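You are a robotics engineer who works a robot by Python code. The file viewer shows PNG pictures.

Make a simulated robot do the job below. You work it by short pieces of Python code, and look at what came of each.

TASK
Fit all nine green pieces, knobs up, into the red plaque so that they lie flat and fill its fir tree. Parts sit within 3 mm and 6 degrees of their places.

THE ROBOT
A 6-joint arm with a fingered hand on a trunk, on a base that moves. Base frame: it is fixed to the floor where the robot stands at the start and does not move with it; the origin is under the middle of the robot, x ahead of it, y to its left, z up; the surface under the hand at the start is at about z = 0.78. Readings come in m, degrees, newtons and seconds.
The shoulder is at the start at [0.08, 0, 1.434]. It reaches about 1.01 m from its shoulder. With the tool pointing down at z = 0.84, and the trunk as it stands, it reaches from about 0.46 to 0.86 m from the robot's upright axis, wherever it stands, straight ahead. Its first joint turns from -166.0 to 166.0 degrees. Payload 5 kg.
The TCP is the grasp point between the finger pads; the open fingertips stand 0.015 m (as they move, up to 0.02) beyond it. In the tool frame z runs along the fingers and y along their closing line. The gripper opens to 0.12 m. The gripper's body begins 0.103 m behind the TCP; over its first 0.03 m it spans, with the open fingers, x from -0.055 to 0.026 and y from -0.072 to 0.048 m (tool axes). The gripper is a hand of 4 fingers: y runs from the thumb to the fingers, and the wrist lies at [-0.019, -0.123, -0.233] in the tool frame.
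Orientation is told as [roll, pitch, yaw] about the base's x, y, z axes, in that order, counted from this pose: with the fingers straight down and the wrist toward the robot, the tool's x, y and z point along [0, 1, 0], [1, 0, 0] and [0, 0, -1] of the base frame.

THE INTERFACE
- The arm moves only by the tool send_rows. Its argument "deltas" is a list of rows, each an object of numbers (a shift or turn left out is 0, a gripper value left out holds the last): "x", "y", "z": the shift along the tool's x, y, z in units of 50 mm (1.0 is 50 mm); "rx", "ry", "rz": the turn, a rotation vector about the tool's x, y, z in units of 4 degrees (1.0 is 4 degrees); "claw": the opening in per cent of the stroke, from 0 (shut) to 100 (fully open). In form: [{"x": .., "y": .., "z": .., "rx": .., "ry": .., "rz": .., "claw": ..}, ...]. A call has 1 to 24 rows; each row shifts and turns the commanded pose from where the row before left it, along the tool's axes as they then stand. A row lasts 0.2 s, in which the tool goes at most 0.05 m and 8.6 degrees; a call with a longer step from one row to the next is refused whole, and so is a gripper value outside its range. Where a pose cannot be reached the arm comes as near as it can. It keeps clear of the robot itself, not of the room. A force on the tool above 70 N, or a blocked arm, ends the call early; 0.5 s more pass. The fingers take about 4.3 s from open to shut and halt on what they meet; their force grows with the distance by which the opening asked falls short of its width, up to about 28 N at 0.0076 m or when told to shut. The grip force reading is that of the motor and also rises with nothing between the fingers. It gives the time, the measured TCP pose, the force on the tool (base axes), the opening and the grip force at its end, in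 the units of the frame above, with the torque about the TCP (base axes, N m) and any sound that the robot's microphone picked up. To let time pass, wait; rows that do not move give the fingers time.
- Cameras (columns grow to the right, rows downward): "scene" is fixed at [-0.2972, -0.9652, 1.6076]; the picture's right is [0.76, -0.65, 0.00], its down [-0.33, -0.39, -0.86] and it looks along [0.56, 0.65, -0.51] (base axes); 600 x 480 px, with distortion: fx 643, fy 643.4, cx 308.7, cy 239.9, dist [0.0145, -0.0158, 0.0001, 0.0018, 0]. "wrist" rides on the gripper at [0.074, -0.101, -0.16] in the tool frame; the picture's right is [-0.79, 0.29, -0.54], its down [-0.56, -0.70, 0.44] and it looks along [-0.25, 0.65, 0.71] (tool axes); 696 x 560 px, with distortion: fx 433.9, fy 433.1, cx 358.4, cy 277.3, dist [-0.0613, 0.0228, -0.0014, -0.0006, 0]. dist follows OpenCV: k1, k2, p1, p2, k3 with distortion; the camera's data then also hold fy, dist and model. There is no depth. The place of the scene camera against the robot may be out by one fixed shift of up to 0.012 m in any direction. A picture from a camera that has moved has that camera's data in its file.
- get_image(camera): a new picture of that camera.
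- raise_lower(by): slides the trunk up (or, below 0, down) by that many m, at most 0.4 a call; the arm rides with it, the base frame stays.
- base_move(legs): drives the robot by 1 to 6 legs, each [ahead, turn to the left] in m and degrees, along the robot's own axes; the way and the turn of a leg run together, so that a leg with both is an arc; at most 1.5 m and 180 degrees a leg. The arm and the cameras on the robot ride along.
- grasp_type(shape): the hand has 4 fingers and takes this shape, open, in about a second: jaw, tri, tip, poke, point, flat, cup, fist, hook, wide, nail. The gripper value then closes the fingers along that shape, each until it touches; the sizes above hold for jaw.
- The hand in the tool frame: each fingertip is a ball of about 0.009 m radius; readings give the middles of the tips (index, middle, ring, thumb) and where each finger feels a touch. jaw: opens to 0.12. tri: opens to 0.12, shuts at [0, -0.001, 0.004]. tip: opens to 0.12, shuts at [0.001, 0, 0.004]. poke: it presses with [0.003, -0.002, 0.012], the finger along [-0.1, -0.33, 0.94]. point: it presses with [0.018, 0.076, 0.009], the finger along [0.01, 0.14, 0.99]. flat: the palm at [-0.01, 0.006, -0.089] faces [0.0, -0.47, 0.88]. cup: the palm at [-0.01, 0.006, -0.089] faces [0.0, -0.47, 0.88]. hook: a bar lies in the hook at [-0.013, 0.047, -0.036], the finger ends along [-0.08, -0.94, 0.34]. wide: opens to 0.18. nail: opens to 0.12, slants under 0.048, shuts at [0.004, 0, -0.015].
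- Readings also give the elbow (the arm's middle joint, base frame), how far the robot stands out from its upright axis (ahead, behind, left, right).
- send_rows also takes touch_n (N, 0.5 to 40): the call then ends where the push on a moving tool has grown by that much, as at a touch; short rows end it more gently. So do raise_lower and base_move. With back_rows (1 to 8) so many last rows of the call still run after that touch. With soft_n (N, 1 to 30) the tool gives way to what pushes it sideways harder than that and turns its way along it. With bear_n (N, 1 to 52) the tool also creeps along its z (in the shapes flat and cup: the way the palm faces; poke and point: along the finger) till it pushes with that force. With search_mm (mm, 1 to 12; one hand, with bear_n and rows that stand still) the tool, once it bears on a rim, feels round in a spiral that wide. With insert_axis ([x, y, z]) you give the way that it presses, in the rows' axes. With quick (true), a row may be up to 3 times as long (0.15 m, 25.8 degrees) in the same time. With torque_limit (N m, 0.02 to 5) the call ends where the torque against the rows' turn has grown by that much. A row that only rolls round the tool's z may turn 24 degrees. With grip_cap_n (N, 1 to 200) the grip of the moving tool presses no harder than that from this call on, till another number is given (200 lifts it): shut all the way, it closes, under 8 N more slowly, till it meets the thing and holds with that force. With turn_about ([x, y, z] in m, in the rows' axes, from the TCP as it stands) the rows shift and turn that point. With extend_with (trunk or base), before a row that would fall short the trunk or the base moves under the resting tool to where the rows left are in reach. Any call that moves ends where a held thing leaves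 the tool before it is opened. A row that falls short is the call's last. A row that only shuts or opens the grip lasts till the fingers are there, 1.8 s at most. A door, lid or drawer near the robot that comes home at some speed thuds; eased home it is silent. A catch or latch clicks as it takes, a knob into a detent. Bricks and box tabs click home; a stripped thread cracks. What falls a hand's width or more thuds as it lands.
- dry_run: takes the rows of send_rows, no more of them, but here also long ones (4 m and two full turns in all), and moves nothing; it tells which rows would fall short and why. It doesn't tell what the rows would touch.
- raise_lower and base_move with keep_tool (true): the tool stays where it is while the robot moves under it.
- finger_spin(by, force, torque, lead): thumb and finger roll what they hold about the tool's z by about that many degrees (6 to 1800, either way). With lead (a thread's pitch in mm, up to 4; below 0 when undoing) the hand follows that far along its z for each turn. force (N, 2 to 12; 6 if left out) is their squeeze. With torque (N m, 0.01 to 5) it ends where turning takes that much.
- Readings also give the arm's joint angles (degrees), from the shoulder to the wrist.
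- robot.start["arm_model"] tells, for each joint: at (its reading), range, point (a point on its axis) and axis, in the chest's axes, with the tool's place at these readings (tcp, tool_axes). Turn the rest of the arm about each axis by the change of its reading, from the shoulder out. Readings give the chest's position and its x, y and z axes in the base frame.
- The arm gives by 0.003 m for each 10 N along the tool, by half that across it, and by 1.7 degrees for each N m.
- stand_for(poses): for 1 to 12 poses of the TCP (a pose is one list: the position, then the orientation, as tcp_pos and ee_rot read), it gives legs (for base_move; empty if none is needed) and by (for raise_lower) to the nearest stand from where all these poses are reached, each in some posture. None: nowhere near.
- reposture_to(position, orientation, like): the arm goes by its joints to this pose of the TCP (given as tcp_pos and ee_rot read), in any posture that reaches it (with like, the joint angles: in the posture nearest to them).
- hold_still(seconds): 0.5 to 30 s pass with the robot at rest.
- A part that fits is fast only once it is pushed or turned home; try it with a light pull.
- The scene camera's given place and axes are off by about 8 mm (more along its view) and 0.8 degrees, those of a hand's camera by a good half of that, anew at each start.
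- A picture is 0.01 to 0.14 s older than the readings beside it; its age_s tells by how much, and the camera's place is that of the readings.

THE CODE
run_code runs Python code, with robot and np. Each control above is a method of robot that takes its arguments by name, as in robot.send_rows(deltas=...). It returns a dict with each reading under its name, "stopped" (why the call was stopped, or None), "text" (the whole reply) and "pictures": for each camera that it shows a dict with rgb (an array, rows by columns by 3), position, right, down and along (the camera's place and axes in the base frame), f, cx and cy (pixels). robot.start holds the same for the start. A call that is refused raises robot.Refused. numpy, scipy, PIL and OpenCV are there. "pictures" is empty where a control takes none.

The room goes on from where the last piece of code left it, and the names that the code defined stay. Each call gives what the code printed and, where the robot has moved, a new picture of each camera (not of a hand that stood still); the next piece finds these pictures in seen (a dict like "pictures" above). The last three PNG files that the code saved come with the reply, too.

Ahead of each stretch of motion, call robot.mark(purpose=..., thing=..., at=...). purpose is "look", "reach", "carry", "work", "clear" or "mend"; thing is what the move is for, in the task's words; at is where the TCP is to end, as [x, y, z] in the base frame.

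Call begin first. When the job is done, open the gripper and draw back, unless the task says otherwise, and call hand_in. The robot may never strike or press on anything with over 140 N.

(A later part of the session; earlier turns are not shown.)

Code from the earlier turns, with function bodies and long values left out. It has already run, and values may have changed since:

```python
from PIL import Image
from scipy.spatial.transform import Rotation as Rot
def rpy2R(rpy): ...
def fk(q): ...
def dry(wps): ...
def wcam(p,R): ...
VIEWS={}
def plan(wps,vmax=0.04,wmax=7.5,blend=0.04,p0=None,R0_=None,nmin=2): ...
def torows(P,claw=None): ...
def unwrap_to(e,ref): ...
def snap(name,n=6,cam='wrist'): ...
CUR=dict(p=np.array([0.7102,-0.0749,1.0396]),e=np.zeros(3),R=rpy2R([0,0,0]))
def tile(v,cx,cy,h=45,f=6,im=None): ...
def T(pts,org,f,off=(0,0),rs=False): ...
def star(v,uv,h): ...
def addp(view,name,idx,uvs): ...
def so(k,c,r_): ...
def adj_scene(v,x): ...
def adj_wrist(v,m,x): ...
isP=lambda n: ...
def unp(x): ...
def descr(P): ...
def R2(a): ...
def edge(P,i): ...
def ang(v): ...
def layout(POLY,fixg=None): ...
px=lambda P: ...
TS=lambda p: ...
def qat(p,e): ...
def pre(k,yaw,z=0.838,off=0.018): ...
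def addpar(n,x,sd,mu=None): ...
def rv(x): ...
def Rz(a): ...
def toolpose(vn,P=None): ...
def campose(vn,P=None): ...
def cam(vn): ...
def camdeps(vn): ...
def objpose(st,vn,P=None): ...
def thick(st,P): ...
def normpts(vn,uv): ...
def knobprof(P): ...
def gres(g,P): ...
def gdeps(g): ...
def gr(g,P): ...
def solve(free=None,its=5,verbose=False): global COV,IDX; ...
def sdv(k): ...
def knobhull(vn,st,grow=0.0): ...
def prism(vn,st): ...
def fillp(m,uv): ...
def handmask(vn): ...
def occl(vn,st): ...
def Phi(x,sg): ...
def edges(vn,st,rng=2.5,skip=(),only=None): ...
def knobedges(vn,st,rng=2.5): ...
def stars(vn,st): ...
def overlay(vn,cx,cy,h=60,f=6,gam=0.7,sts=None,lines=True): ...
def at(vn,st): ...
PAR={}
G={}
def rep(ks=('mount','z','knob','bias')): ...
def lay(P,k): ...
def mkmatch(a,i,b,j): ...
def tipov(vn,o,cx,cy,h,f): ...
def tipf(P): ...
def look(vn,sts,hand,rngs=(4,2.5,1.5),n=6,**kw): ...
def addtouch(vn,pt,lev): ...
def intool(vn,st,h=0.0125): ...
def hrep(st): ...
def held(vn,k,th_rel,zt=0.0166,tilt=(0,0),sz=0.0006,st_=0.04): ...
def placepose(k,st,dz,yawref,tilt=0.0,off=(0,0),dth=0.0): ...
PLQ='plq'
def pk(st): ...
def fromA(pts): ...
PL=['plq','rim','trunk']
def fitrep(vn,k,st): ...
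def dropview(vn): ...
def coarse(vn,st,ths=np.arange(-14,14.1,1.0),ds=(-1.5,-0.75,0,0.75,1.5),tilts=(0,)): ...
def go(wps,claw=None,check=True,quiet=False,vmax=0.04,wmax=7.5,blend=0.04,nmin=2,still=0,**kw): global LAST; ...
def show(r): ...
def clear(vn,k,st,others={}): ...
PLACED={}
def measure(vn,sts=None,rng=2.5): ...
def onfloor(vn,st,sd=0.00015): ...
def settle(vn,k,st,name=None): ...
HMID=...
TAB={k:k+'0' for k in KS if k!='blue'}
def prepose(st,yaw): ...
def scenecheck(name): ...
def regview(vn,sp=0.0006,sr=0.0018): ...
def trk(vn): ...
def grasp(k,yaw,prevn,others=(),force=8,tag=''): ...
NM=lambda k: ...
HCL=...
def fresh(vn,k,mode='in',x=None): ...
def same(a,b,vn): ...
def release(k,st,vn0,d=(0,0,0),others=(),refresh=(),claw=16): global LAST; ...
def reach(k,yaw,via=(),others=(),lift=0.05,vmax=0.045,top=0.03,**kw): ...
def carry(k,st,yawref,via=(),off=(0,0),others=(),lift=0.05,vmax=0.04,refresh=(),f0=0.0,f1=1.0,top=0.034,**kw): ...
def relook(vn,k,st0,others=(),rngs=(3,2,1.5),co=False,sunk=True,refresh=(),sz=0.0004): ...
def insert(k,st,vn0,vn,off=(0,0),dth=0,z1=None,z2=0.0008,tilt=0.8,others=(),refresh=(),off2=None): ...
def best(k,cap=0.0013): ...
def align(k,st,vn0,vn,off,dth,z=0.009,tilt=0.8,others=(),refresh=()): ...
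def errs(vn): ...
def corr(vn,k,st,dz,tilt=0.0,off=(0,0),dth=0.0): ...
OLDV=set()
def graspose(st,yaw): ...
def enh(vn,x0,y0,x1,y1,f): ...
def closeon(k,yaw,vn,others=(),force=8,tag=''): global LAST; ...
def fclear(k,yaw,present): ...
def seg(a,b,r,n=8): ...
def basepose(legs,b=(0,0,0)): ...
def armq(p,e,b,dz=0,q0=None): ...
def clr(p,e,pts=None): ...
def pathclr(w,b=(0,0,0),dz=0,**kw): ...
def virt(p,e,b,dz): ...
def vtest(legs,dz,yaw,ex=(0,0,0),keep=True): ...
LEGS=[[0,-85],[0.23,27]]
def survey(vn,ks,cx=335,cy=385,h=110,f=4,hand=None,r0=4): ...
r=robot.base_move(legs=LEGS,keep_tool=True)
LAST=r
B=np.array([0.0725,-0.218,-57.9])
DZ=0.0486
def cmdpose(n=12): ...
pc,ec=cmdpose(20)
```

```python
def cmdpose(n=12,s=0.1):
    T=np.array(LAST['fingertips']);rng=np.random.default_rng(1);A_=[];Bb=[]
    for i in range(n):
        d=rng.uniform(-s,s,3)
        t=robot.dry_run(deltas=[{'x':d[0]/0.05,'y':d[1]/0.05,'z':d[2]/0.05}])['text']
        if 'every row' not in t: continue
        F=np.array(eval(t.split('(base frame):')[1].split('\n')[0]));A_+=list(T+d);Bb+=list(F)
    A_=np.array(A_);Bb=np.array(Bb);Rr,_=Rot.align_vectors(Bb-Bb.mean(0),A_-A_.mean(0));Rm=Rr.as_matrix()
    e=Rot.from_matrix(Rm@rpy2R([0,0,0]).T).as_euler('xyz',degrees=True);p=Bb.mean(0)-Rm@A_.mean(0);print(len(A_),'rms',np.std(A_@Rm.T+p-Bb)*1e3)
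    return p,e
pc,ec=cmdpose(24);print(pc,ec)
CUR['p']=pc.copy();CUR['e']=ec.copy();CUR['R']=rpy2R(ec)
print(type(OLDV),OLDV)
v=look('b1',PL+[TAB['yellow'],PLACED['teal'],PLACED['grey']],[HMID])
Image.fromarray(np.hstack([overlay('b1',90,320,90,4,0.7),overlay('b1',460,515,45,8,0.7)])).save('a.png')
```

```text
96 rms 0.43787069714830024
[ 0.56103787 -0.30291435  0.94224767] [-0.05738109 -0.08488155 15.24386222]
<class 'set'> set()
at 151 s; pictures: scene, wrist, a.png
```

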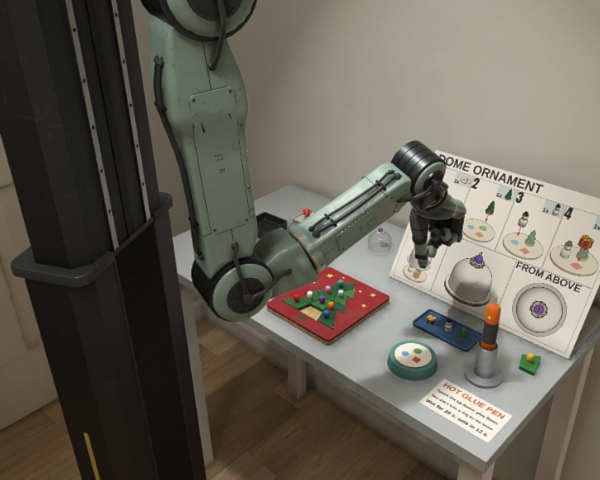

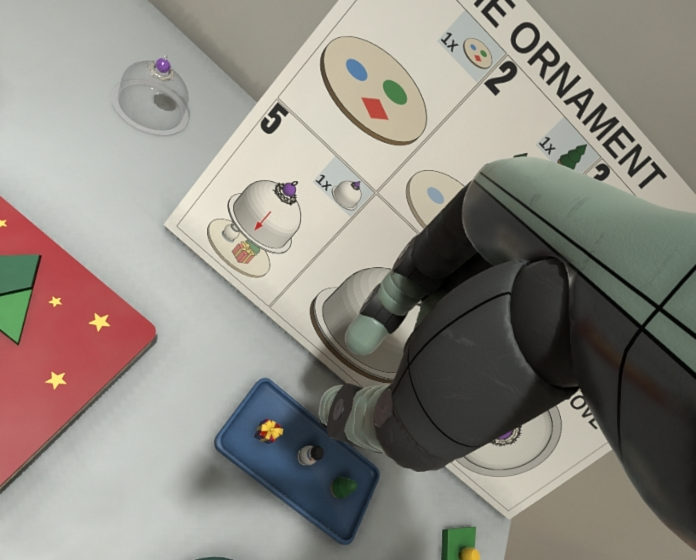

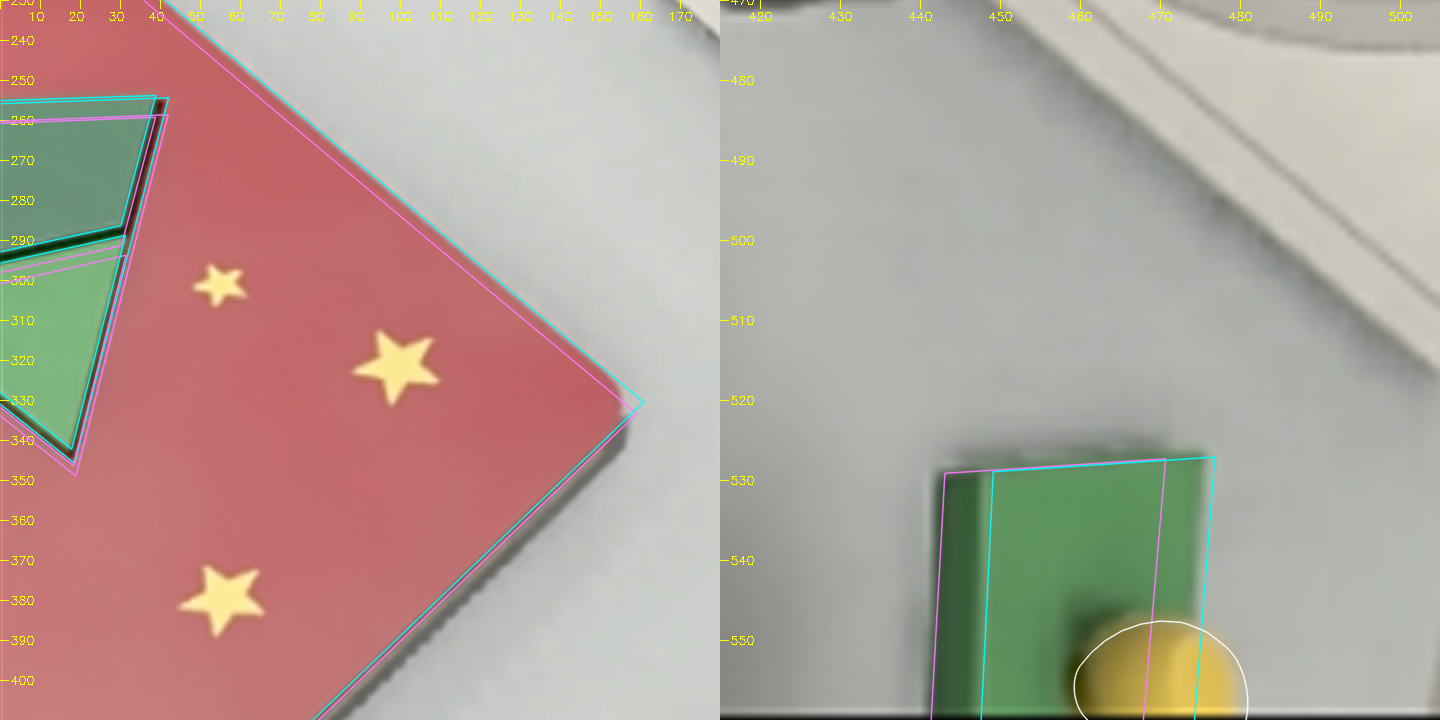

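```python
for rng in(3,2,1.5): o=measure('b1',rng=rng);solve(['v:b1'])
solve(its=3);print(o);trk('b1');print(PAR['p:'+TAB['yellow']])
yaw=46;p=prepose(TAB['yellow'],yaw);zz=0.96
w=[((0.607,-0.44,zz+0.01),(0,0,yaw-18)),((p[0],p[1],zz),(0,0,yaw-5)),(p+[0,0,0.04],(0,0,yaw)),(p,(0,0,yaw))]
c=pathclr(w,B,DZ,vmax=0.03,blend=[0.05,0.03,0.02]);print(c);assert min(min(x[:2]) for x in c)>25
robot.mark(purpose='reach',thing=NM('yellow'),at=graspose(TAB['yellow'],yaw).tolist())
go(w,vmax=0.03,blend=[0.05,0.03,0.02],still=1)
k='yellow';vn=k+'_pre';v=look(vn,[TAB[k]],[HMID]);t=[overlay(vn,320,380,80,5,0.55)]
for rng in(4,2.5,1.5): o=measure(vn,rng=rng);solve(['v:'+vn])
print(o);trk(vn)
Image.fromarray(np.hstack(t+[overlay(vn,320,380,80,5,0.55)])).save('b.png')
```

```text
{'plq': (0, 3), 'rim': 18, 'trunk': 0, 'yellow0': (13, 11), 'tealP_up1': (14, 0), 'greyP_up1': (14, 0)}
b1 fit-cmd [-0.2 -0.4  0.1] fit-read [ 0.3 -0.2  0.9] rot-cmd [0.06 0.2  0.13]
[ 0.6111091  -0.5193191   1.80122486]
[(129, 119, -81), (114, 117, -83), (91, 115, -86), (70, 113, -88), (56, 111, -91), (46, 109, -93), (42, 107, -95), (46, 105, -96), (55, 95, -96), (56, 79, -93), (52, 63, -90), (49, 47, -86), (49, 36, -83), (49, 32, -82)]
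rows 15 err mm [ 1.4 -2.  -0.7] deg [0.2 0.  0. ]
{'stopped': None, 't': 154.5, 'tcp_pos': [0.62, -0.5282, 0.8277], 'ee_rot': [0.2, 0.0, 46.0], 'contact_force': [0.2, 0.7, 0.5], 'width': 0.0211, 'gripper_force': 0.1, 'fingertips': [[0.0026, 0.0192, 0.0053], [-0.0006, -0.0202, 0.0042]], 'joint angles': [-19.5, 27.0, 0.0, 56.5, 37.3, -81.6, -89.6], 'chest position': [0.073, -0.2182, 1.4819]}
{'yellow0': (41, 36)}
yellow_pre fit-cmd [ 1.4 -2.3 -2.1] fit-read [ 0.  -0.3 -1.5] rot-cmd [ 0.22 -0.07  0.23]
at 154 s; pictures: scene, wrist, b.png
```

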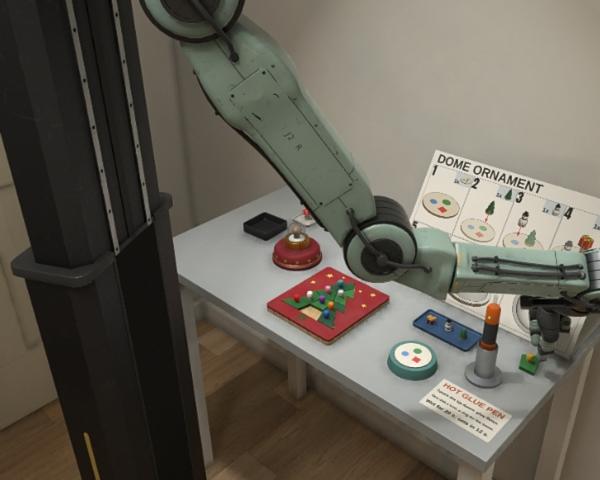

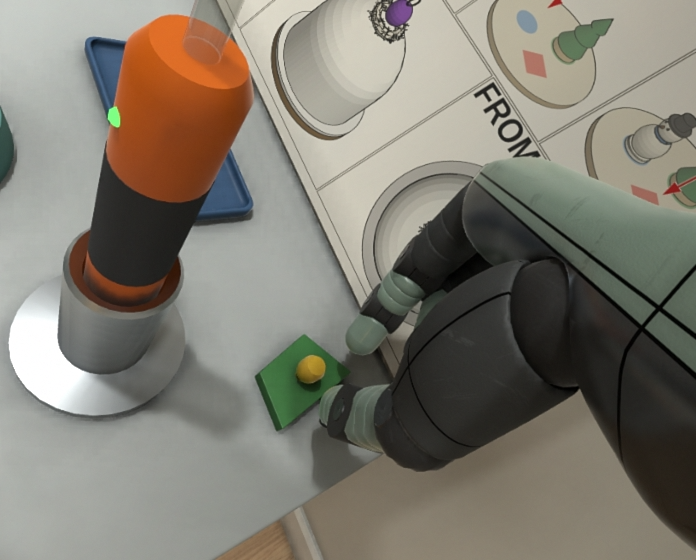

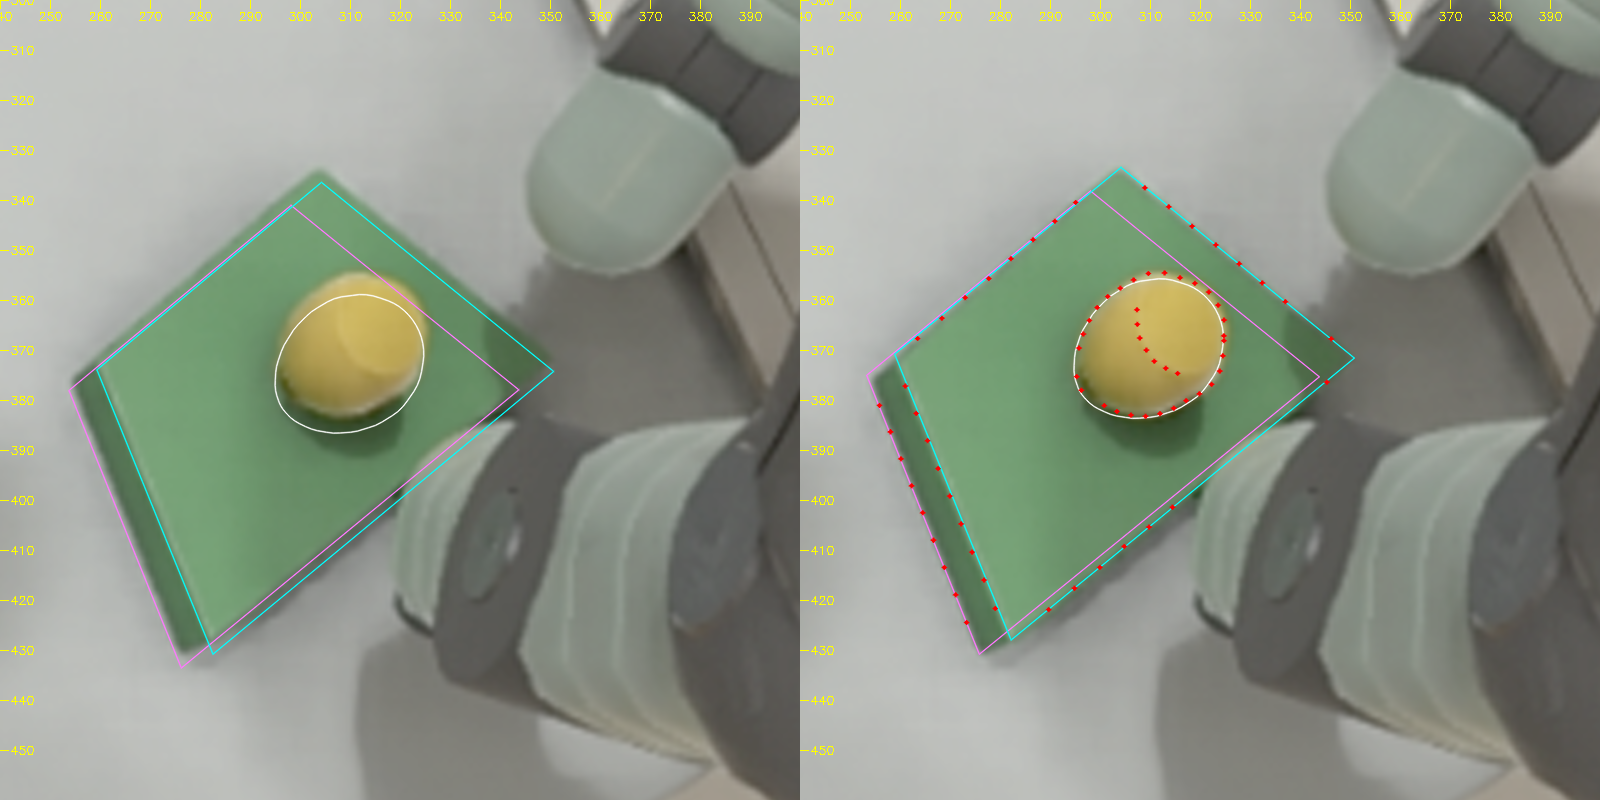

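```python
for rng in(2,1.5): solve(its=3);o=measure(vn,rng=rng)
solve(its=3);trk(vn);print(PAR['p:'+TAB['yellow']],PAR['z'])
Image.fromarray(overlay(vn,320,380,80,5,0.55)).save('b.png')
st=grasp('yellow',46,'yellow_pre')
print(st)
```

```text
yellow_pre fit-cmd [ 0.4 -2.1 -0.9] fit-read [-0.9 -0.1 -0.3] rot-cmd [ 0.21 -0.03  0.18]
[ 0.61135549 -0.51853994  1.80296812] [0.77903743 0.0076624  0.00982853 0.01581596]
rows 6 err mm [-0.7 -0.   0.8] deg [0.2 0.  0. ]
{'stopped': None, 't': 155.7, 'tcp_pos': [0.6123, -0.5193, 0.8053], 'ee_rot': [0.2, 0.0, 46.0], 'contact_force': [0.7, 0.1, 0.7], 'width': 0.0211, 'gripper_force': 0.1, 'fingertips': [[0.0026, 0.0192, 0.0053], [-0.0006, -0.0202, 0.0042]], 'joint angles': [-19.7, 26.2, 0.0, 53.8, 37.7, -78.7, -91.6], 'chest position': [0.073, -0.2179, 1.4819]}
{'yellow0': (29, 25)} [2.02 0.86 5.42]
yellow_g fit-cmd [-0.8 -1.   0.1] fit-read [-0.  -0.9 -0.7] rot-cmd [ 0.26 -0.    0.19]
[0. 0. 0.]
{'stopped': None, 't': 157.6, 'tcp_pos': [0.6123, -0.5193, 0.8056], 'ee_rot': [0.2, 0.0, 46.0], 'contact_force': [0.5, 0.2, -0.1], 'mean force': [-0.05, -0.05, -0.05], 'width': 0.0103, 'gripper_force': 8.1, 'fingertips': [[0.002, 0.0148, 0.0048], [0.0, -0.0134, 0.0031]], 'touch': [[0.0024, 0.0078, 0.0044], None, None, [0.0015, -0.0051, 0.0025]], 'joint angles': [-19.7, 26.1, 0.0, 53.9, 37.7, -78.7, -91.6], 'chest position': [0.0729, -0.2179, 1.4819]}
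{'yellowH_yellow_c': (41, 14)}
yellowH_yellow_c [  0.95   1.97 -17.7    0.07   0.85  61.73] +- [0.24 0.17 0.38 0.33 0.37 0.25]
turned by 4.334382995458128
yellowH_yellow_c
at 158 s; pictures: scene, wrist, b.png, a.png
```

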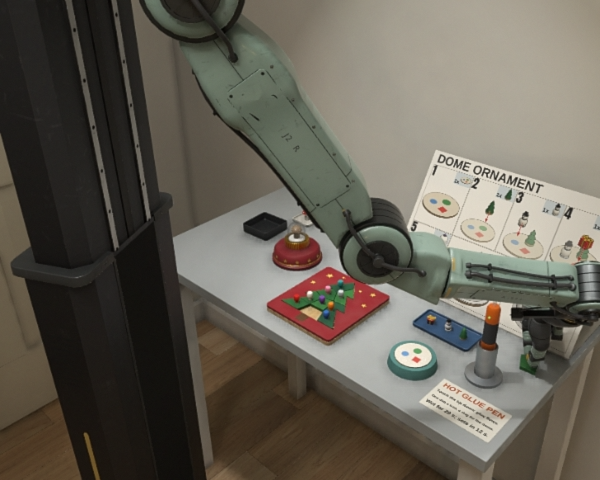

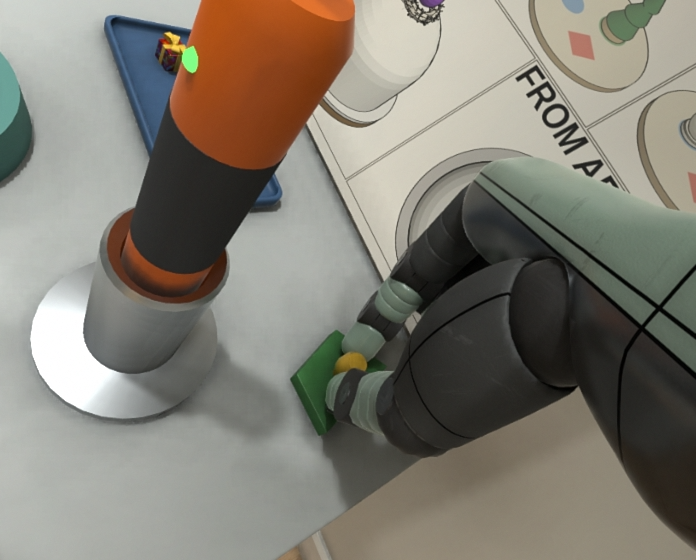

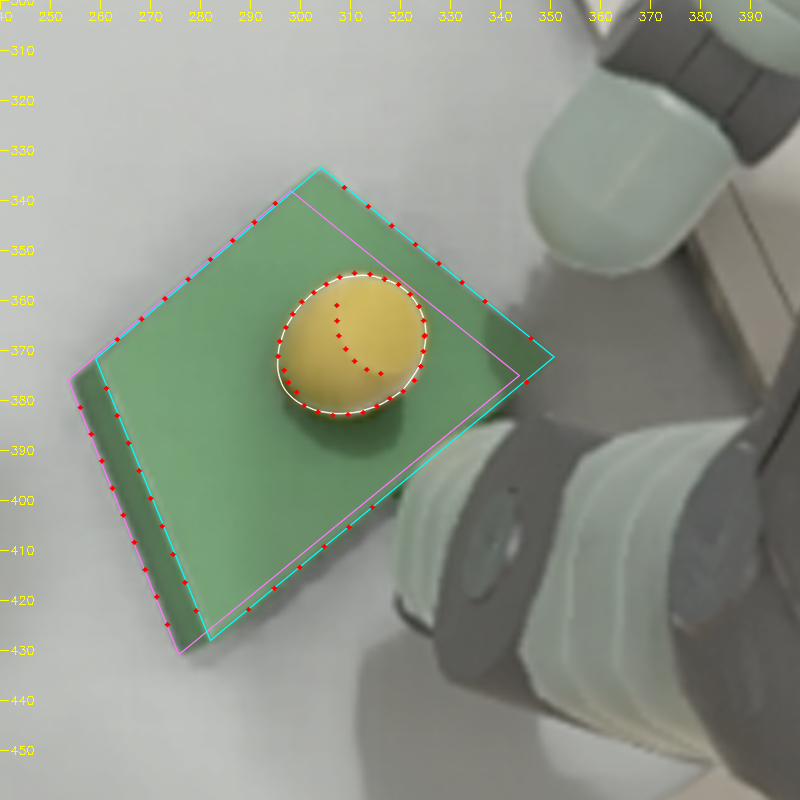

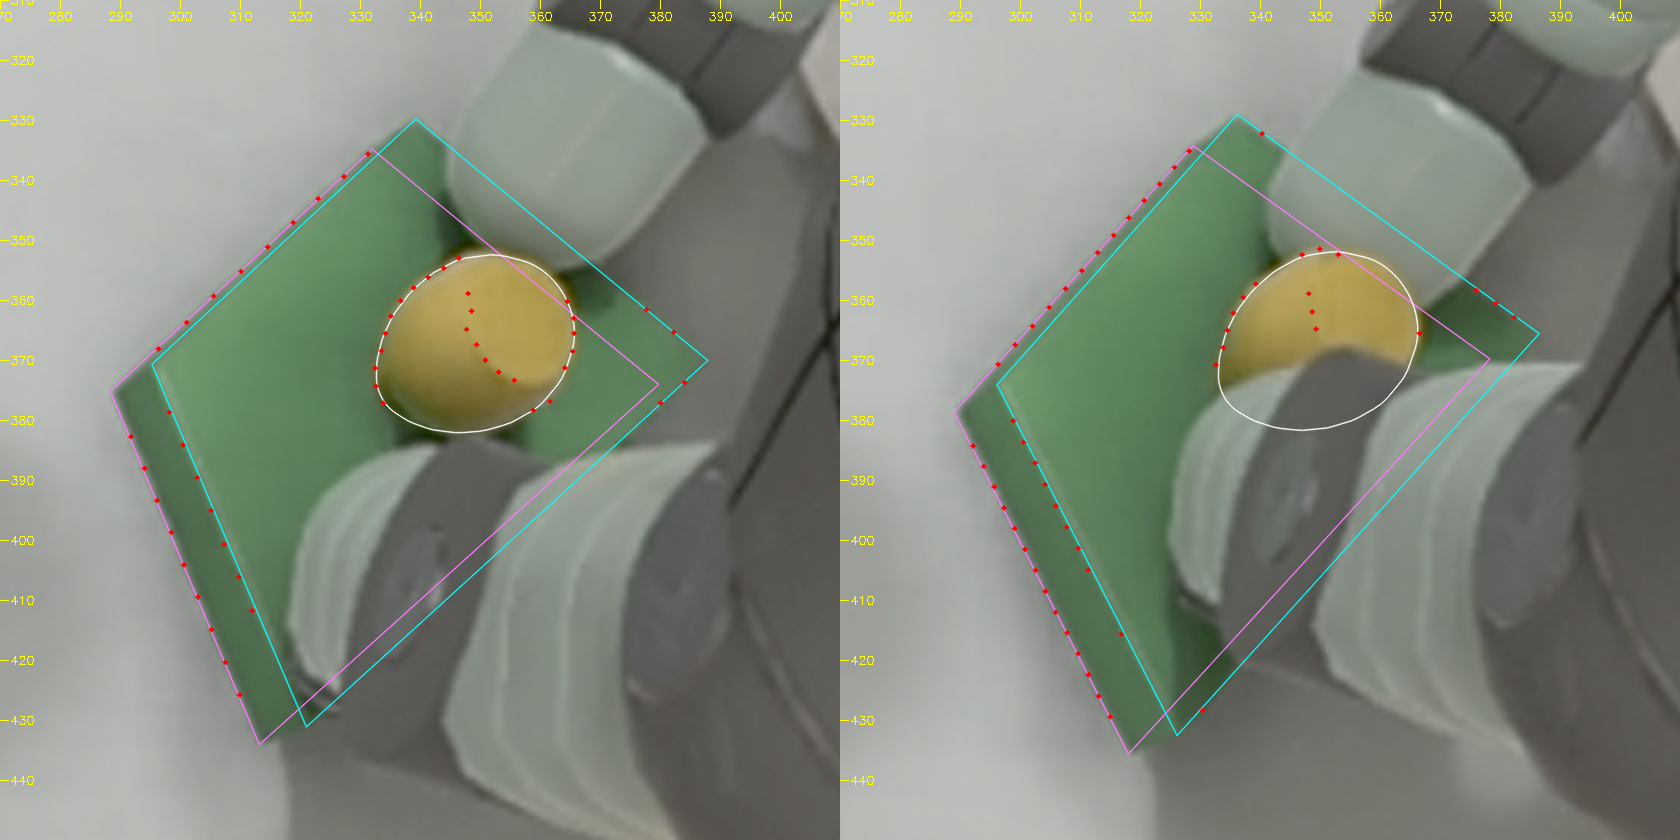

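```python
print(np.degrees(Rot.from_matrix(objpose(PLQ,None)[1]).as_rotvec()))
p,e=placepose('yellow',st,0.012,-60,off=(-0.0015,0.0002));print(p,e);e0=CUR['e'].copy();mix=lambda f:e0+(e-e0)*f
w=[(CUR['p']+[0,0,0.008],e0),(CUR['p']+[0.004,0,0.05],e0),(np.array([0.618,-0.515,0.975]),mix(0.15)),(np.array([0.605,-0.42,0.98]),mix(0.33)),(p+[0,0,0.034],e),(p,e)]
bl=[0.004,0.02,0.04,0.05,0.025]
print(pathclr(w,B,DZ,vmax=0.035,wmax=8.4,blend=bl))
P=plan(w,0.035,8.4,bl);print(len(P));print(P.round(3))
print(robot.dry_run(deltas=torows(P))['text'])
```

```text
[0. 0. 0.]
[ 0.40074794 -0.13892051  0.82623827] [  0.          0.        -61.7235076]
[(42, 32, -80), (44, 39, -84), (45, 56, -87), (50, 74, -90), (52, 92, -92), (47, 108, -93), (45, 112, -91), (50, 115, -88), (59, 120, -85), (72, 126, -82), (90, 134, -78), (100, 141, -77), (115, 148, -77), (136, 155, -79), (162, 162, -84), (192, 171, -90), (225, 180, -97), (260, 191, -104), (293, 203, -109), (296, 202, -107), (295, 201, -106)]
21
[[  0.613  -0.519   0.815   0.      0.     46.   ]
 [  0.615  -0.519   0.838   0.      0.     45.975]
 [  0.617  -0.519   0.872   0.      0.     43.592]
 [  0.617  -0.517   0.906   0.      0.     39.04 ]
 [  0.618  -0.516   0.94    0.      0.     34.443]
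 [  0.616  -0.501   0.97    0.      0.     27.722]
 [  0.612  -0.468   0.977   0.      0.     20.337]
 [  0.604  -0.435   0.977   0.      0.     13.321]
 [  0.591  -0.404   0.971   0.      0.      6.232]
 [  0.574  -0.377   0.962   0.      0.     -0.591]
 [  0.555  -0.351   0.951   0.      0.     -7.275]
 [  0.536  -0.325   0.939   0.      0.    -13.959]
 [  0.517  -0.299   0.928   0.      0.    -20.643]
 [  0.498  -0.273   0.917   0.      0.    -27.327]
 [  0.479  -0.247   0.906   0.      0.    -34.011]
 [  0.46   -0.221   0.895   0.      0.    -40.694]
 [  0.441  -0.195   0.884   0.      0.    -47.378]
 [  0.422  -0.169   0.873   0.      0.    -54.062]
 [  0.405  -0.144   0.859   0.      0.    -60.394]
 [  0.401  -0.139   0.836   0.      0.    -61.724]
 [  0.401  -0.139   0.826   0.      0.    -61.724]]
every row is in reach
fingertips at the last pose, as now bent (base frame): [[0.409, -0.151, 0.821], [0.389, -0.141, 0.894], [0.368, -0.149, 0.902], [0.394, -0.128, 0.823]]
at 158 s; pictures: scene, wrist
```

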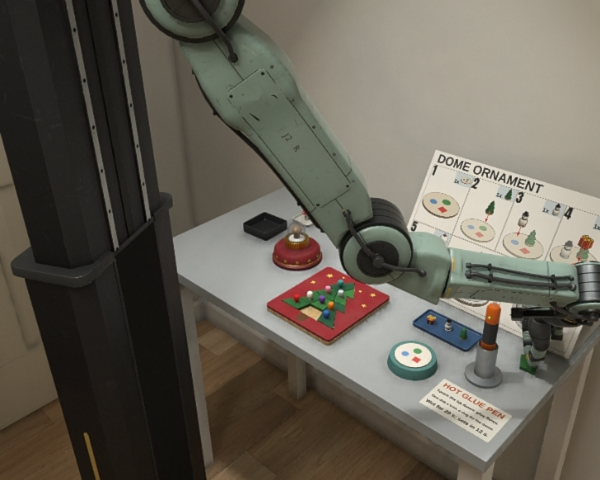

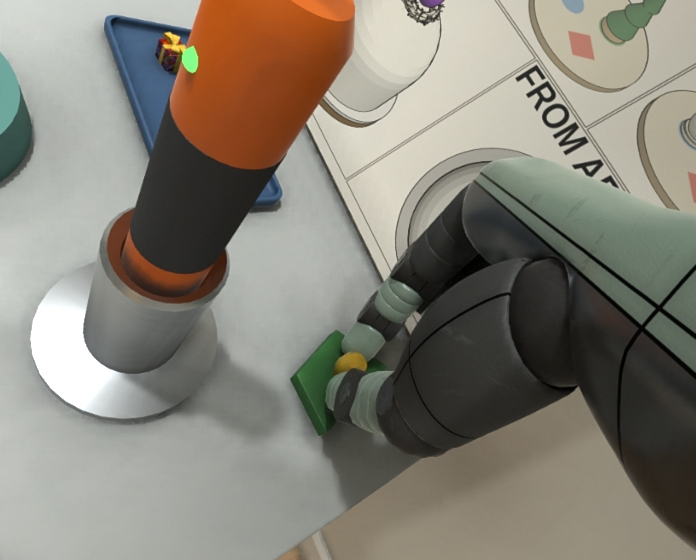

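```python
OLDV.update(n for n in VIEWS if not n.startswith('yellow_'))
robot.mark(purpose='carry',thing=NM('yellow'),at=placepose('yellow',st,0,-60)[0].tolist())
go(w,vmax=0.035,wmax=8.4,blend=bl,still=2)
TAB.pop('yellow',None)
st=relook('yellow_h','yellow',st,[],refresh=['purple','red','orange'])
```

```text
rows 23 err mm [ 0.1 -1.1  2. ] deg [-0.2  -0.2   0.32]
{'stopped': None, 't': 162.4, 'tcp_pos': [0.4008, -0.14, 0.8282], 'ee_rot': [-0.2, -0.2, -61.4], 'contact_force': [0.3, 0.0, -0.4], 'mean force': [0.44, 0.13, -0.18], 'width': 0.0119, 'gripper_force': 8.2, 'fingertips': [[0.002, 0.0148, 0.0048], [0.0, -0.0134, 0.0031]], 'touch': [[0.0029, 0.0075, 0.0044], None, None, [0.0021, -0.0055, 0.0034]], 'joint angles': [-107.5, -8.1, 0.0, 102.1, -35.9, -105.8, 104.5], 'chest position': [0.0728, -0.2179, 1.4819]}
tips moved False change [-0.15  0.95  0.65  0.84  1.2  -1.58]
{'plq': (0, 6), 'rim': 55, 'trunk': 7, 'blueP_up1': (4, 0), 'tealP_up1': (35, 36), 'greyP_up1': (38, 34), 'pinkP_up1': (32, 37), 'whiteP_up1': (43, 42), 'yellowH_yellow_h': (28, 12), 'purpleP_yellow_h': (23, 35), 'redP_yellow_h': (49, 43), 'orangeP_yellow_h': (19, 35)}
yellowH_yellow_h [  0.91   2.72 -17.32   0.42   2.    60.49] +- [0.2  0.15 0.25 0.41 0.36 0.3 ]
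yellow_h fit-cmd [ 0.1 -1.4  0.3] fit-read [ 0.1 -0.4 -1.7] rot-cmd [-0.08 -0.22  0.38]
yellow offset mm [-0.74 -0.66] turn -0.85 bottom over floor [12.1 12.  13.6 13.2]
clear: t5(n 6) [-0.48  0.33] | red0(n -97) [2.16 2.94] | blue3(n 115) [0.45 0.61] | purple3(n -172) [2.93 1.18]
purple offset mm [ 0.12 -0.51] turn -3.56 bottom over floor [-0. -0. -0. -0.]
red offset mm [-0.26  0.8 ] turn 0.41 bottom over floor [-0. -0. -0. -0.]
orange offset mm [-0.43 -1.24] turn -0.54 bottom over floor [-0. -0. -0. -0. -0. -0.]
at 162 s; pictures: scene, wrist, a.png
```

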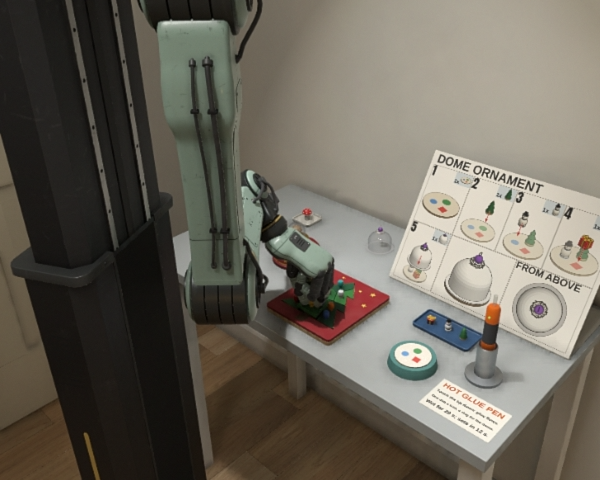

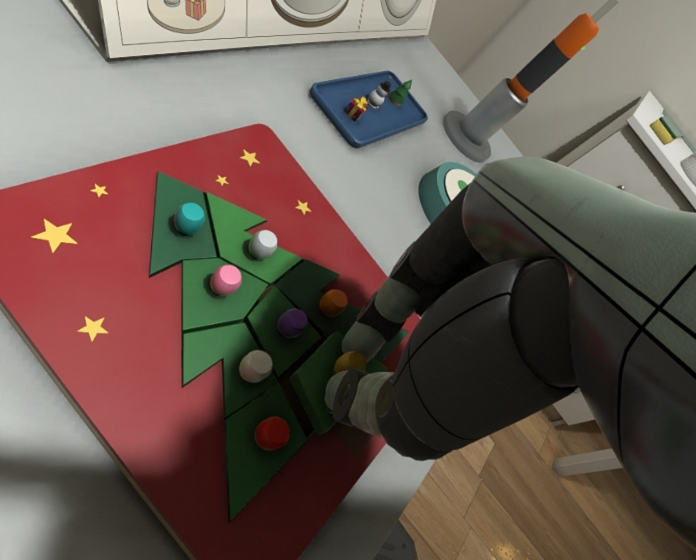

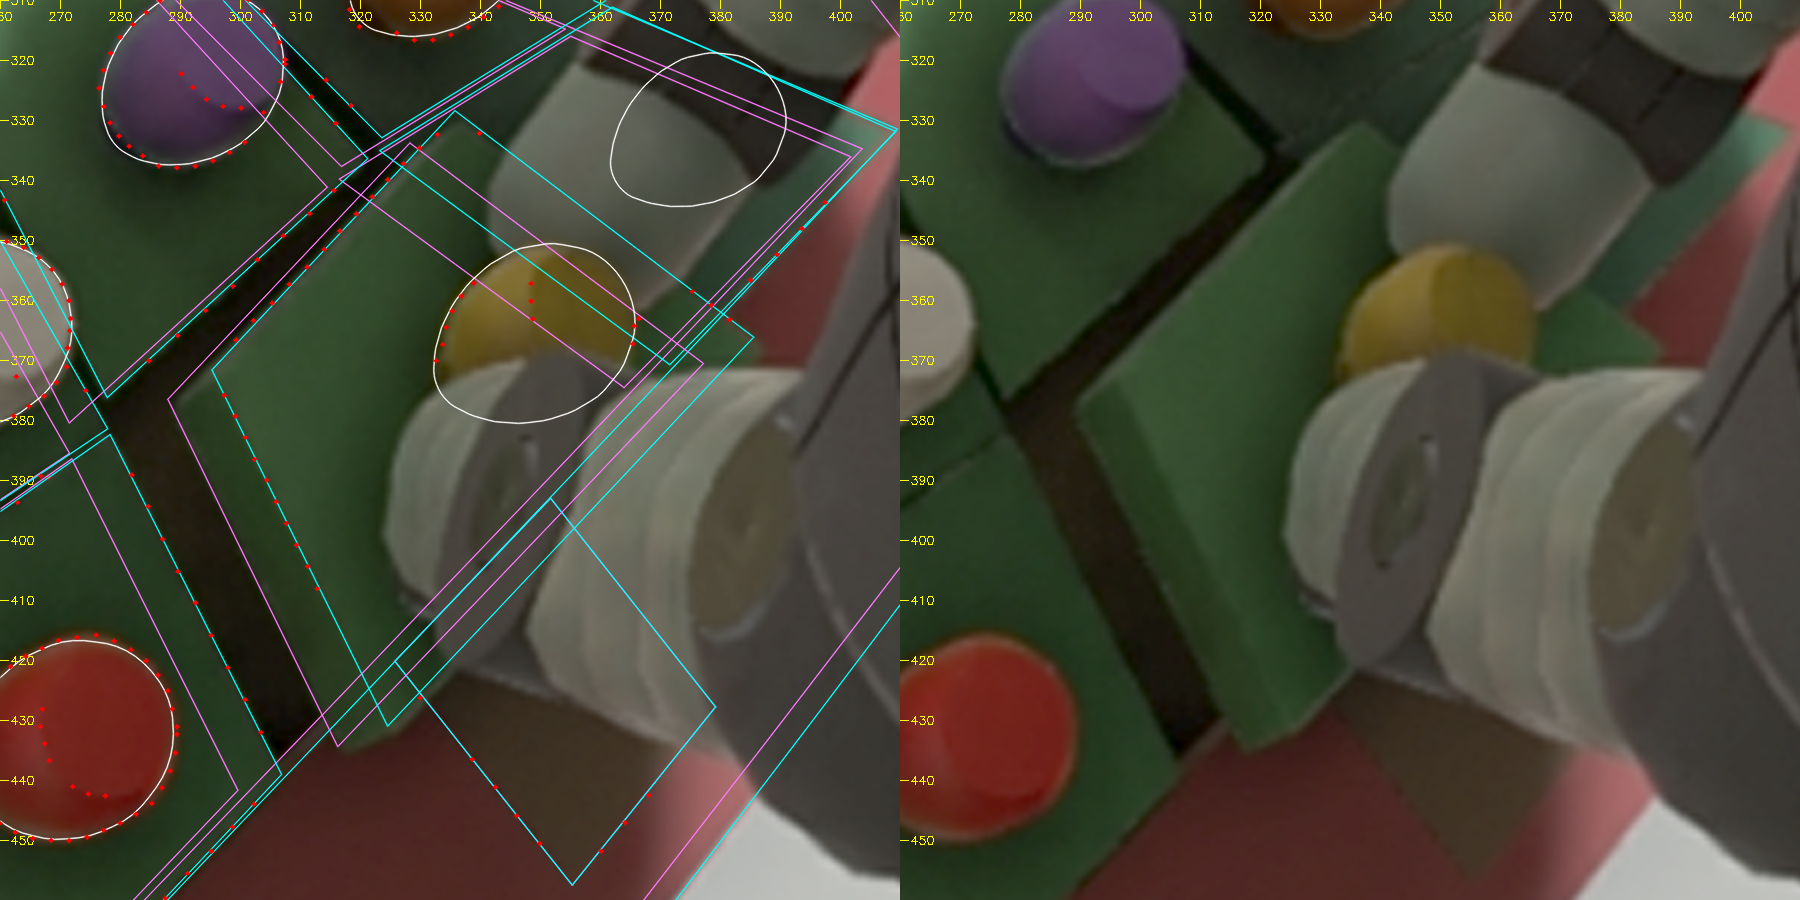

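```python
vn='yellow_h';v=VIEWS[vn];st0='yellowH_yellow_c'
PAR['p:'+st][:]=PAR['p:'+st0]
def mheld(vn,st,rng,sunk):
    v=VIEWS[vn];s=v.get('sunk');v['sunk']=sunk;o=measure(vn,[st],rng);v['sunk']=s;return o
for rng in(2,1.5): o=mheld(vn,st,rng,False);solve(['p:'+st])
print(o,((PAR['p:'+st]-PAR['p:'+st0])*[1e3,1e3,1e3,57.3,57.3,57.3]).round(2))
for i in range(2):
    solve(its=3);measure(vn,[s for s in v['sts'] if s!=st],1.5);mheld(vn,st,1.5,False)
solve(its=3)
hrep(st);hrep(st0);trk(vn);fitrep(vn,'yellow',st);clear(vn,'yellow',st,PLACED)
for kk in PLACED: fitrep(vn,kk,PLACED[kk])
best('yellow')
Image.fromarray(overlay(vn,335,385,75,7,0.5)).save('a.png');Image.fromarray(overlay(vn,240,330,200,3,0.5)).save('b.png')
```

```text
{'yellowH_yellow_h': (32, 13)} [-0.05 -0.01 -0.08 -0.4   0.38 -1.21]
yellowH_yellow_h [  0.79   2.09 -17.58  -0.34   1.59  60.42] +- [0.19 0.15 0.26 0.33 0.34 0.29]
yellowH_yellow_c [  0.87   2.1  -17.52  -0.19   1.24  61.48] +- [0.19 0.14 0.26 0.3  0.31 0.23]
yellow_h fit-cmd [ 0.1 -1.4  0.3] fit-read [ 0.1 -0.3 -1.7] rot-cmd [-0.08 -0.23  0.38]
yellow offset mm [-1.5 -1. ] turn -0.92 bottom over floor [11.8 12.1 13.1 12.5]
clear: t5(n 6) [-1.29 -0.41] | red0(n -97) [2.56 3.36] | blue3(n 115) [0.45 0.67] | purple3(n -172) [3.78 2.01]
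blue offset mm [-0.24  0.37] turn -0.56 bottom over floor [0. 0. 0. 0.]
orange offset mm [-0.43 -1.24] turn -0.50 bottom over floor [0. 0. 0. 0. 0. 0.]
teal offset mm [-0.26  0.73] turn -0.15 bottom over floor [0. 0. 0. 0. 0.]
grey offset mm [-0.03 -0.11] turn -0.21 bottom over floor [0. 0. 0. 0. 0. 0.]
red offset mm [-0.26  0.81] turn 0.39 bottom over floor [0. 0. 0. 0.]
pink offset mm [0.14 0.44] turn 0.21 bottom over floor [0. 0. 0. 0. 0.]
white offset mm [-0.56  0.77] turn -0.64 bottom over floor [0. 0. 0. 0. 0. 0.]
purple offset mm [ 0.15 -0.51] turn -3.63 bottom over floor [0. 0. 0. 0.]
best [-0.19  0.39 -0.38] clear [0.42 0.79 1.22 1.74 1.26 1.15 2.46 0.35]
at 162 s; pictures: a.png, b.png
```

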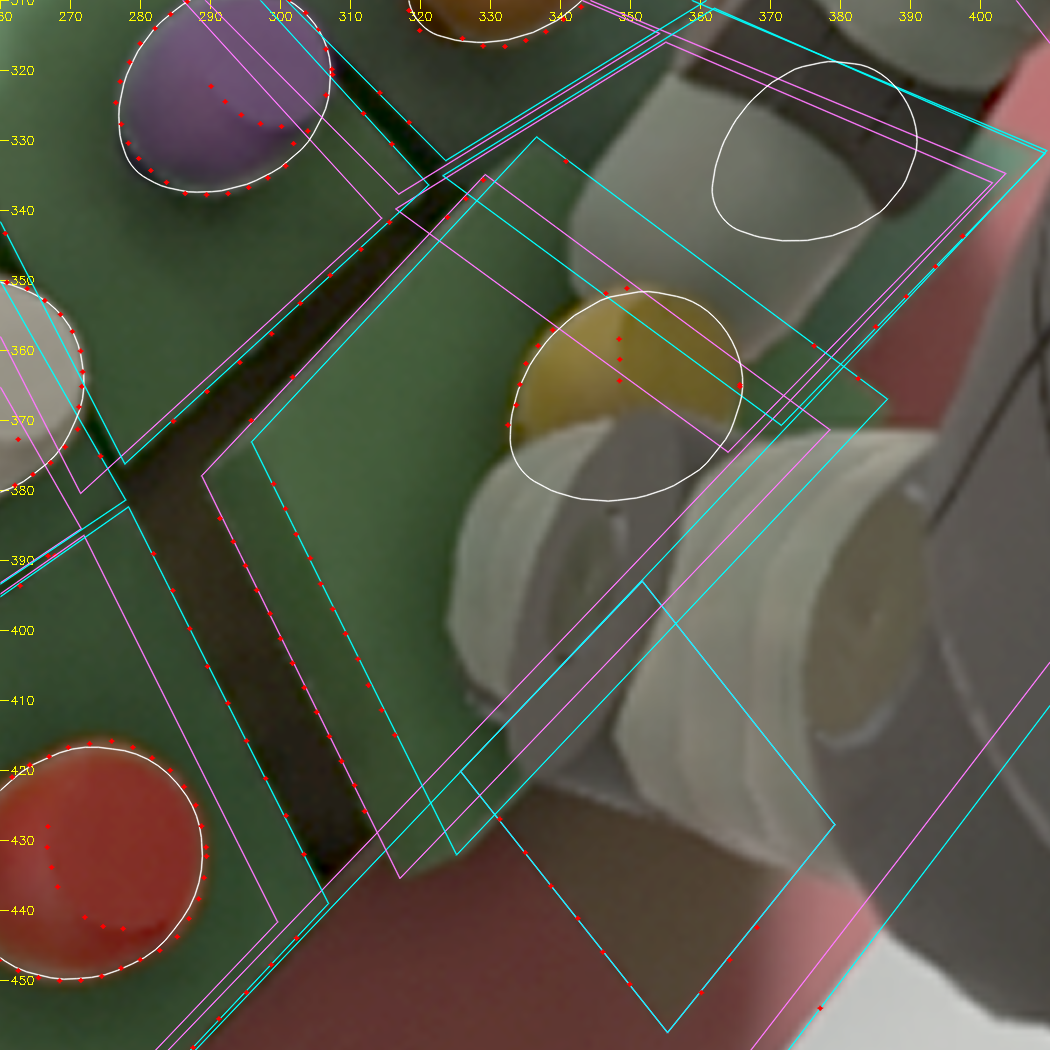

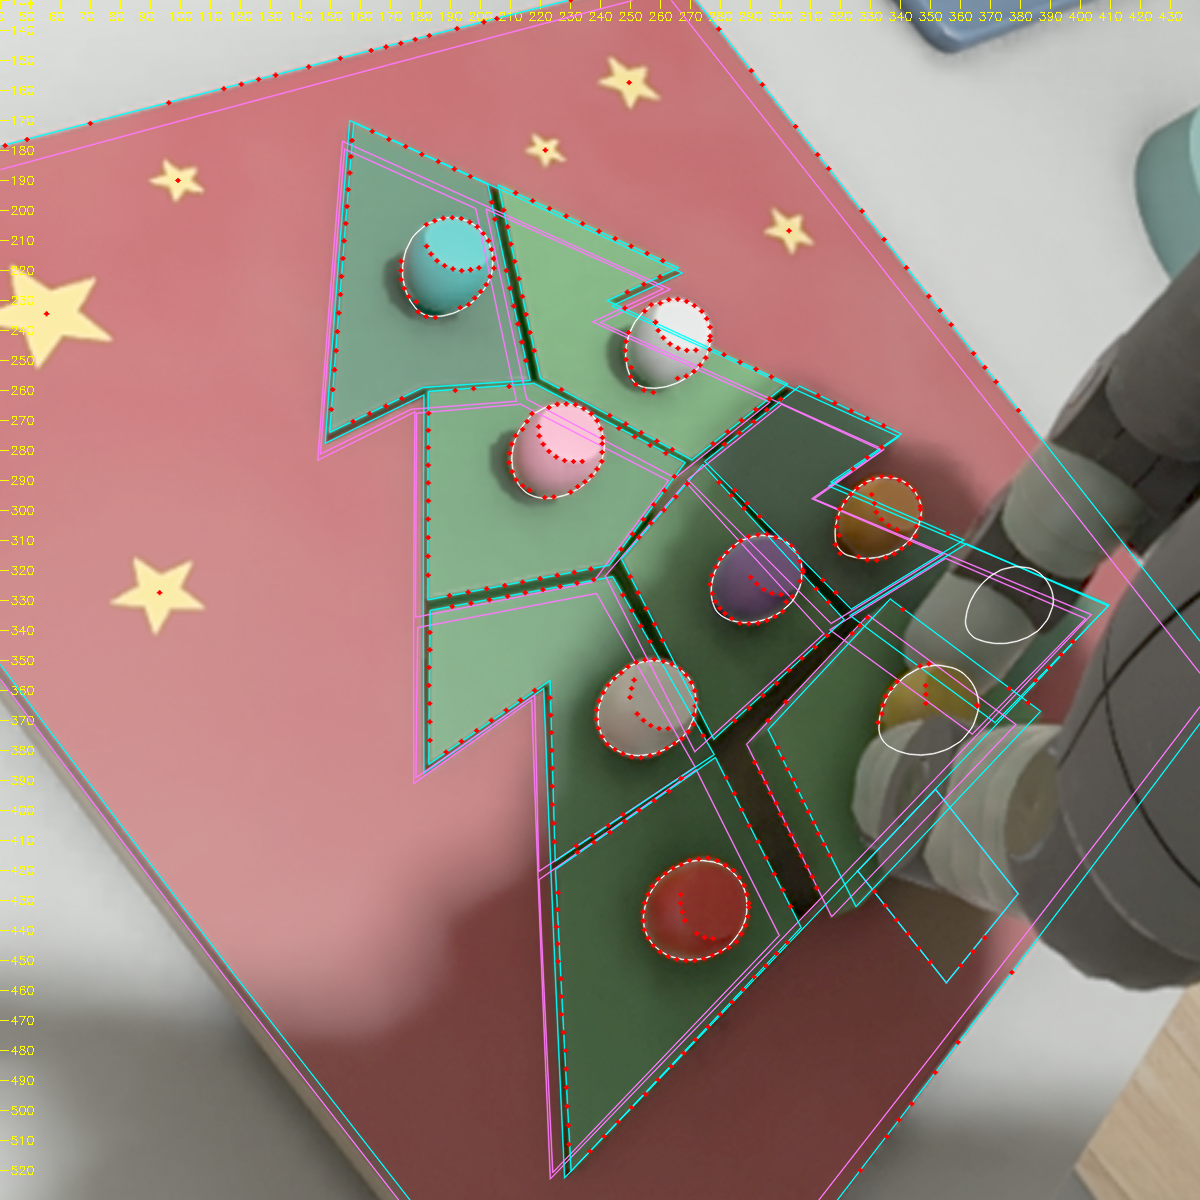

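```python
AX=np.array([-0.104,0.995,0])
def ypose(st,dz,off,dth,lean,er,tilt=0.8):
    x=PAR['p:'+st];z0,h,hf,hp=PAR['z'];o,Rp=objpose(PLQ,None);t=PAR['p:yellowT']
    tgt=Rp@np.r_[t[:2]+np.array(off)*1e-3,0]+o;tgt[2]=z0+hf+dz*1e-3
    L=rv(AX*np.radians(lean));tgt=tgt+L@[0,0,h]
    Q=L@Rp@Rz(t[2]+np.radians(dth))@(rv([x[3]*tilt,x[4]*tilt,0])@Rz(x[5])).T
    return tgt-Q@x[:3]-er[:3],unwrap_to(Rot.from_matrix(Q).as_euler('xyz',degrees=True),CUR['e'])-er[3:]
def ylook(vn,st0,refresh=('purple','red','orange','pink','white'),sunk=False):
    k='yellow';v=look(vn,PL+list(PLACED.values()),[HCL],sunk=True);x=PAR['p:'+st0].copy();st=held(vn,k,x[5],zt=-x[2],sz=0.0004,st_=0.06);PAR['p:'+st][:]=x
    for kk in refresh: fresh(vn,kk)
    measure(vn,PL,4);solve(['v:'+vn]);rest=[s for s in v['sts'] if s!=st]
    for rng in(3,2,1.5): o=measure(vn,rest,rng);solve(['v:'+vn]+['p:'+PLACED[kk] for kk in refresh])
    trk(vn);print('if unchanged in the hand:');fitrep(vn,k,st);clear(vn,k,st,PLACED)
    for kk in refresh: fitrep(vn,kk,PLACED[kk])
    Image.fromarray(np.hstack([overlay(vn,335,385,75,6,0.5),overlay(vn,335,385,75,6,0.5,lines=False)])).save('a.png');return st
er=errs('yellow_h')*[0.6,0.6,0.6,1,1,1]
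w=[ypose(st,10.3,(-1.7,0.3),0,3,er),ypose(st,6.0,(-1.7,0.3),0,3,er),ypose(st,5.8,(0.4,0.5),0,3,er)]
print([( ((p-CUR['p'])*1e3).round(1),(e-CUR['e']).round(1)) for p,e in w])
go(w,vmax=0.0025,wmax=1.8,blend=0.0005,still=2,touch_n=4)
st=ylook('yellow_d',st)
```

```text
[(array([ 0.8,  1.2, -1.9]), array([-2.4,  0.2,  0.9])), (array([ 0.8,  1.2, -6.2]), array([-2.4,  0.2,  0.9])), (array([ 2.9,  1.4, -6.4]), array([-2.4,  0.2,  0.9]))]
rows 8 err mm [ 0.8 -1.7 -0.1] deg [ 0.    0.04 -0.02]
{'stopped': None, 't': 164.2, 'tcp_pos': [0.4044, -0.1392, 0.8197], 'ee_rot': [-2.4, 0.2, -60.8], 'contact_force': [0.3, -0.5, -0.1], 'mean force': [0.33, 0.02, -0.96], 'width': 0.0121, 'gripper_force': 8.5, 'fingertips': [[0.0023, 0.0138, 0.0041], [0.0, -0.0134, 0.0031]], 'touch': [[0.0033, 0.007, 0.0044], None, None, [0.0023, -0.0063, 0.0043]], 'joint angles': [-106.6, -6.7, 0.0, 99.8, -35.2, -105.9, 102.7], 'chest position': [0.0729, -0.2179, 1.4819]}
yellow_d fit-cmd [ 0.  -1.1 -0.1] fit-read [-0.8  0.5  0. ] rot-cmd [ 0.13  0.02 -0.03]
if unchanged in the hand:
yellow offset mm [0.34 0.39] turn -0.42 bottom over floor [4.5 6.1 6.7 5. ]
clear: t5(n 6) [0.94 1.36] | red0(n -97) [1.11 1.63] | blue3(n 115) [1.05 0.94] | purple3(n -171) [1.94 0.48]
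purple offset mm [ 0.49 -0.53] turn -2.65 bottom over floor [0. 0. 0. 0.]
red offset mm [-0.27  0.76] turn 0.35 bottom over floor [0. 0. 0. 0.]
orange offset mm [-0.4  -1.17] turn -0.51 bottom over floor [0. 0. 0. 0. 0. 0.]
pink offset mm [0.21 0.46] turn 0.21 bottom over floor [0. 0. 0. 0. 0.]
white offset mm [-0.53  0.84] turn -0.85 bottom over floor [0. 0. 0. 0. 0. 0.]
at 164 s; pictures: scene, wrist, a.png
```

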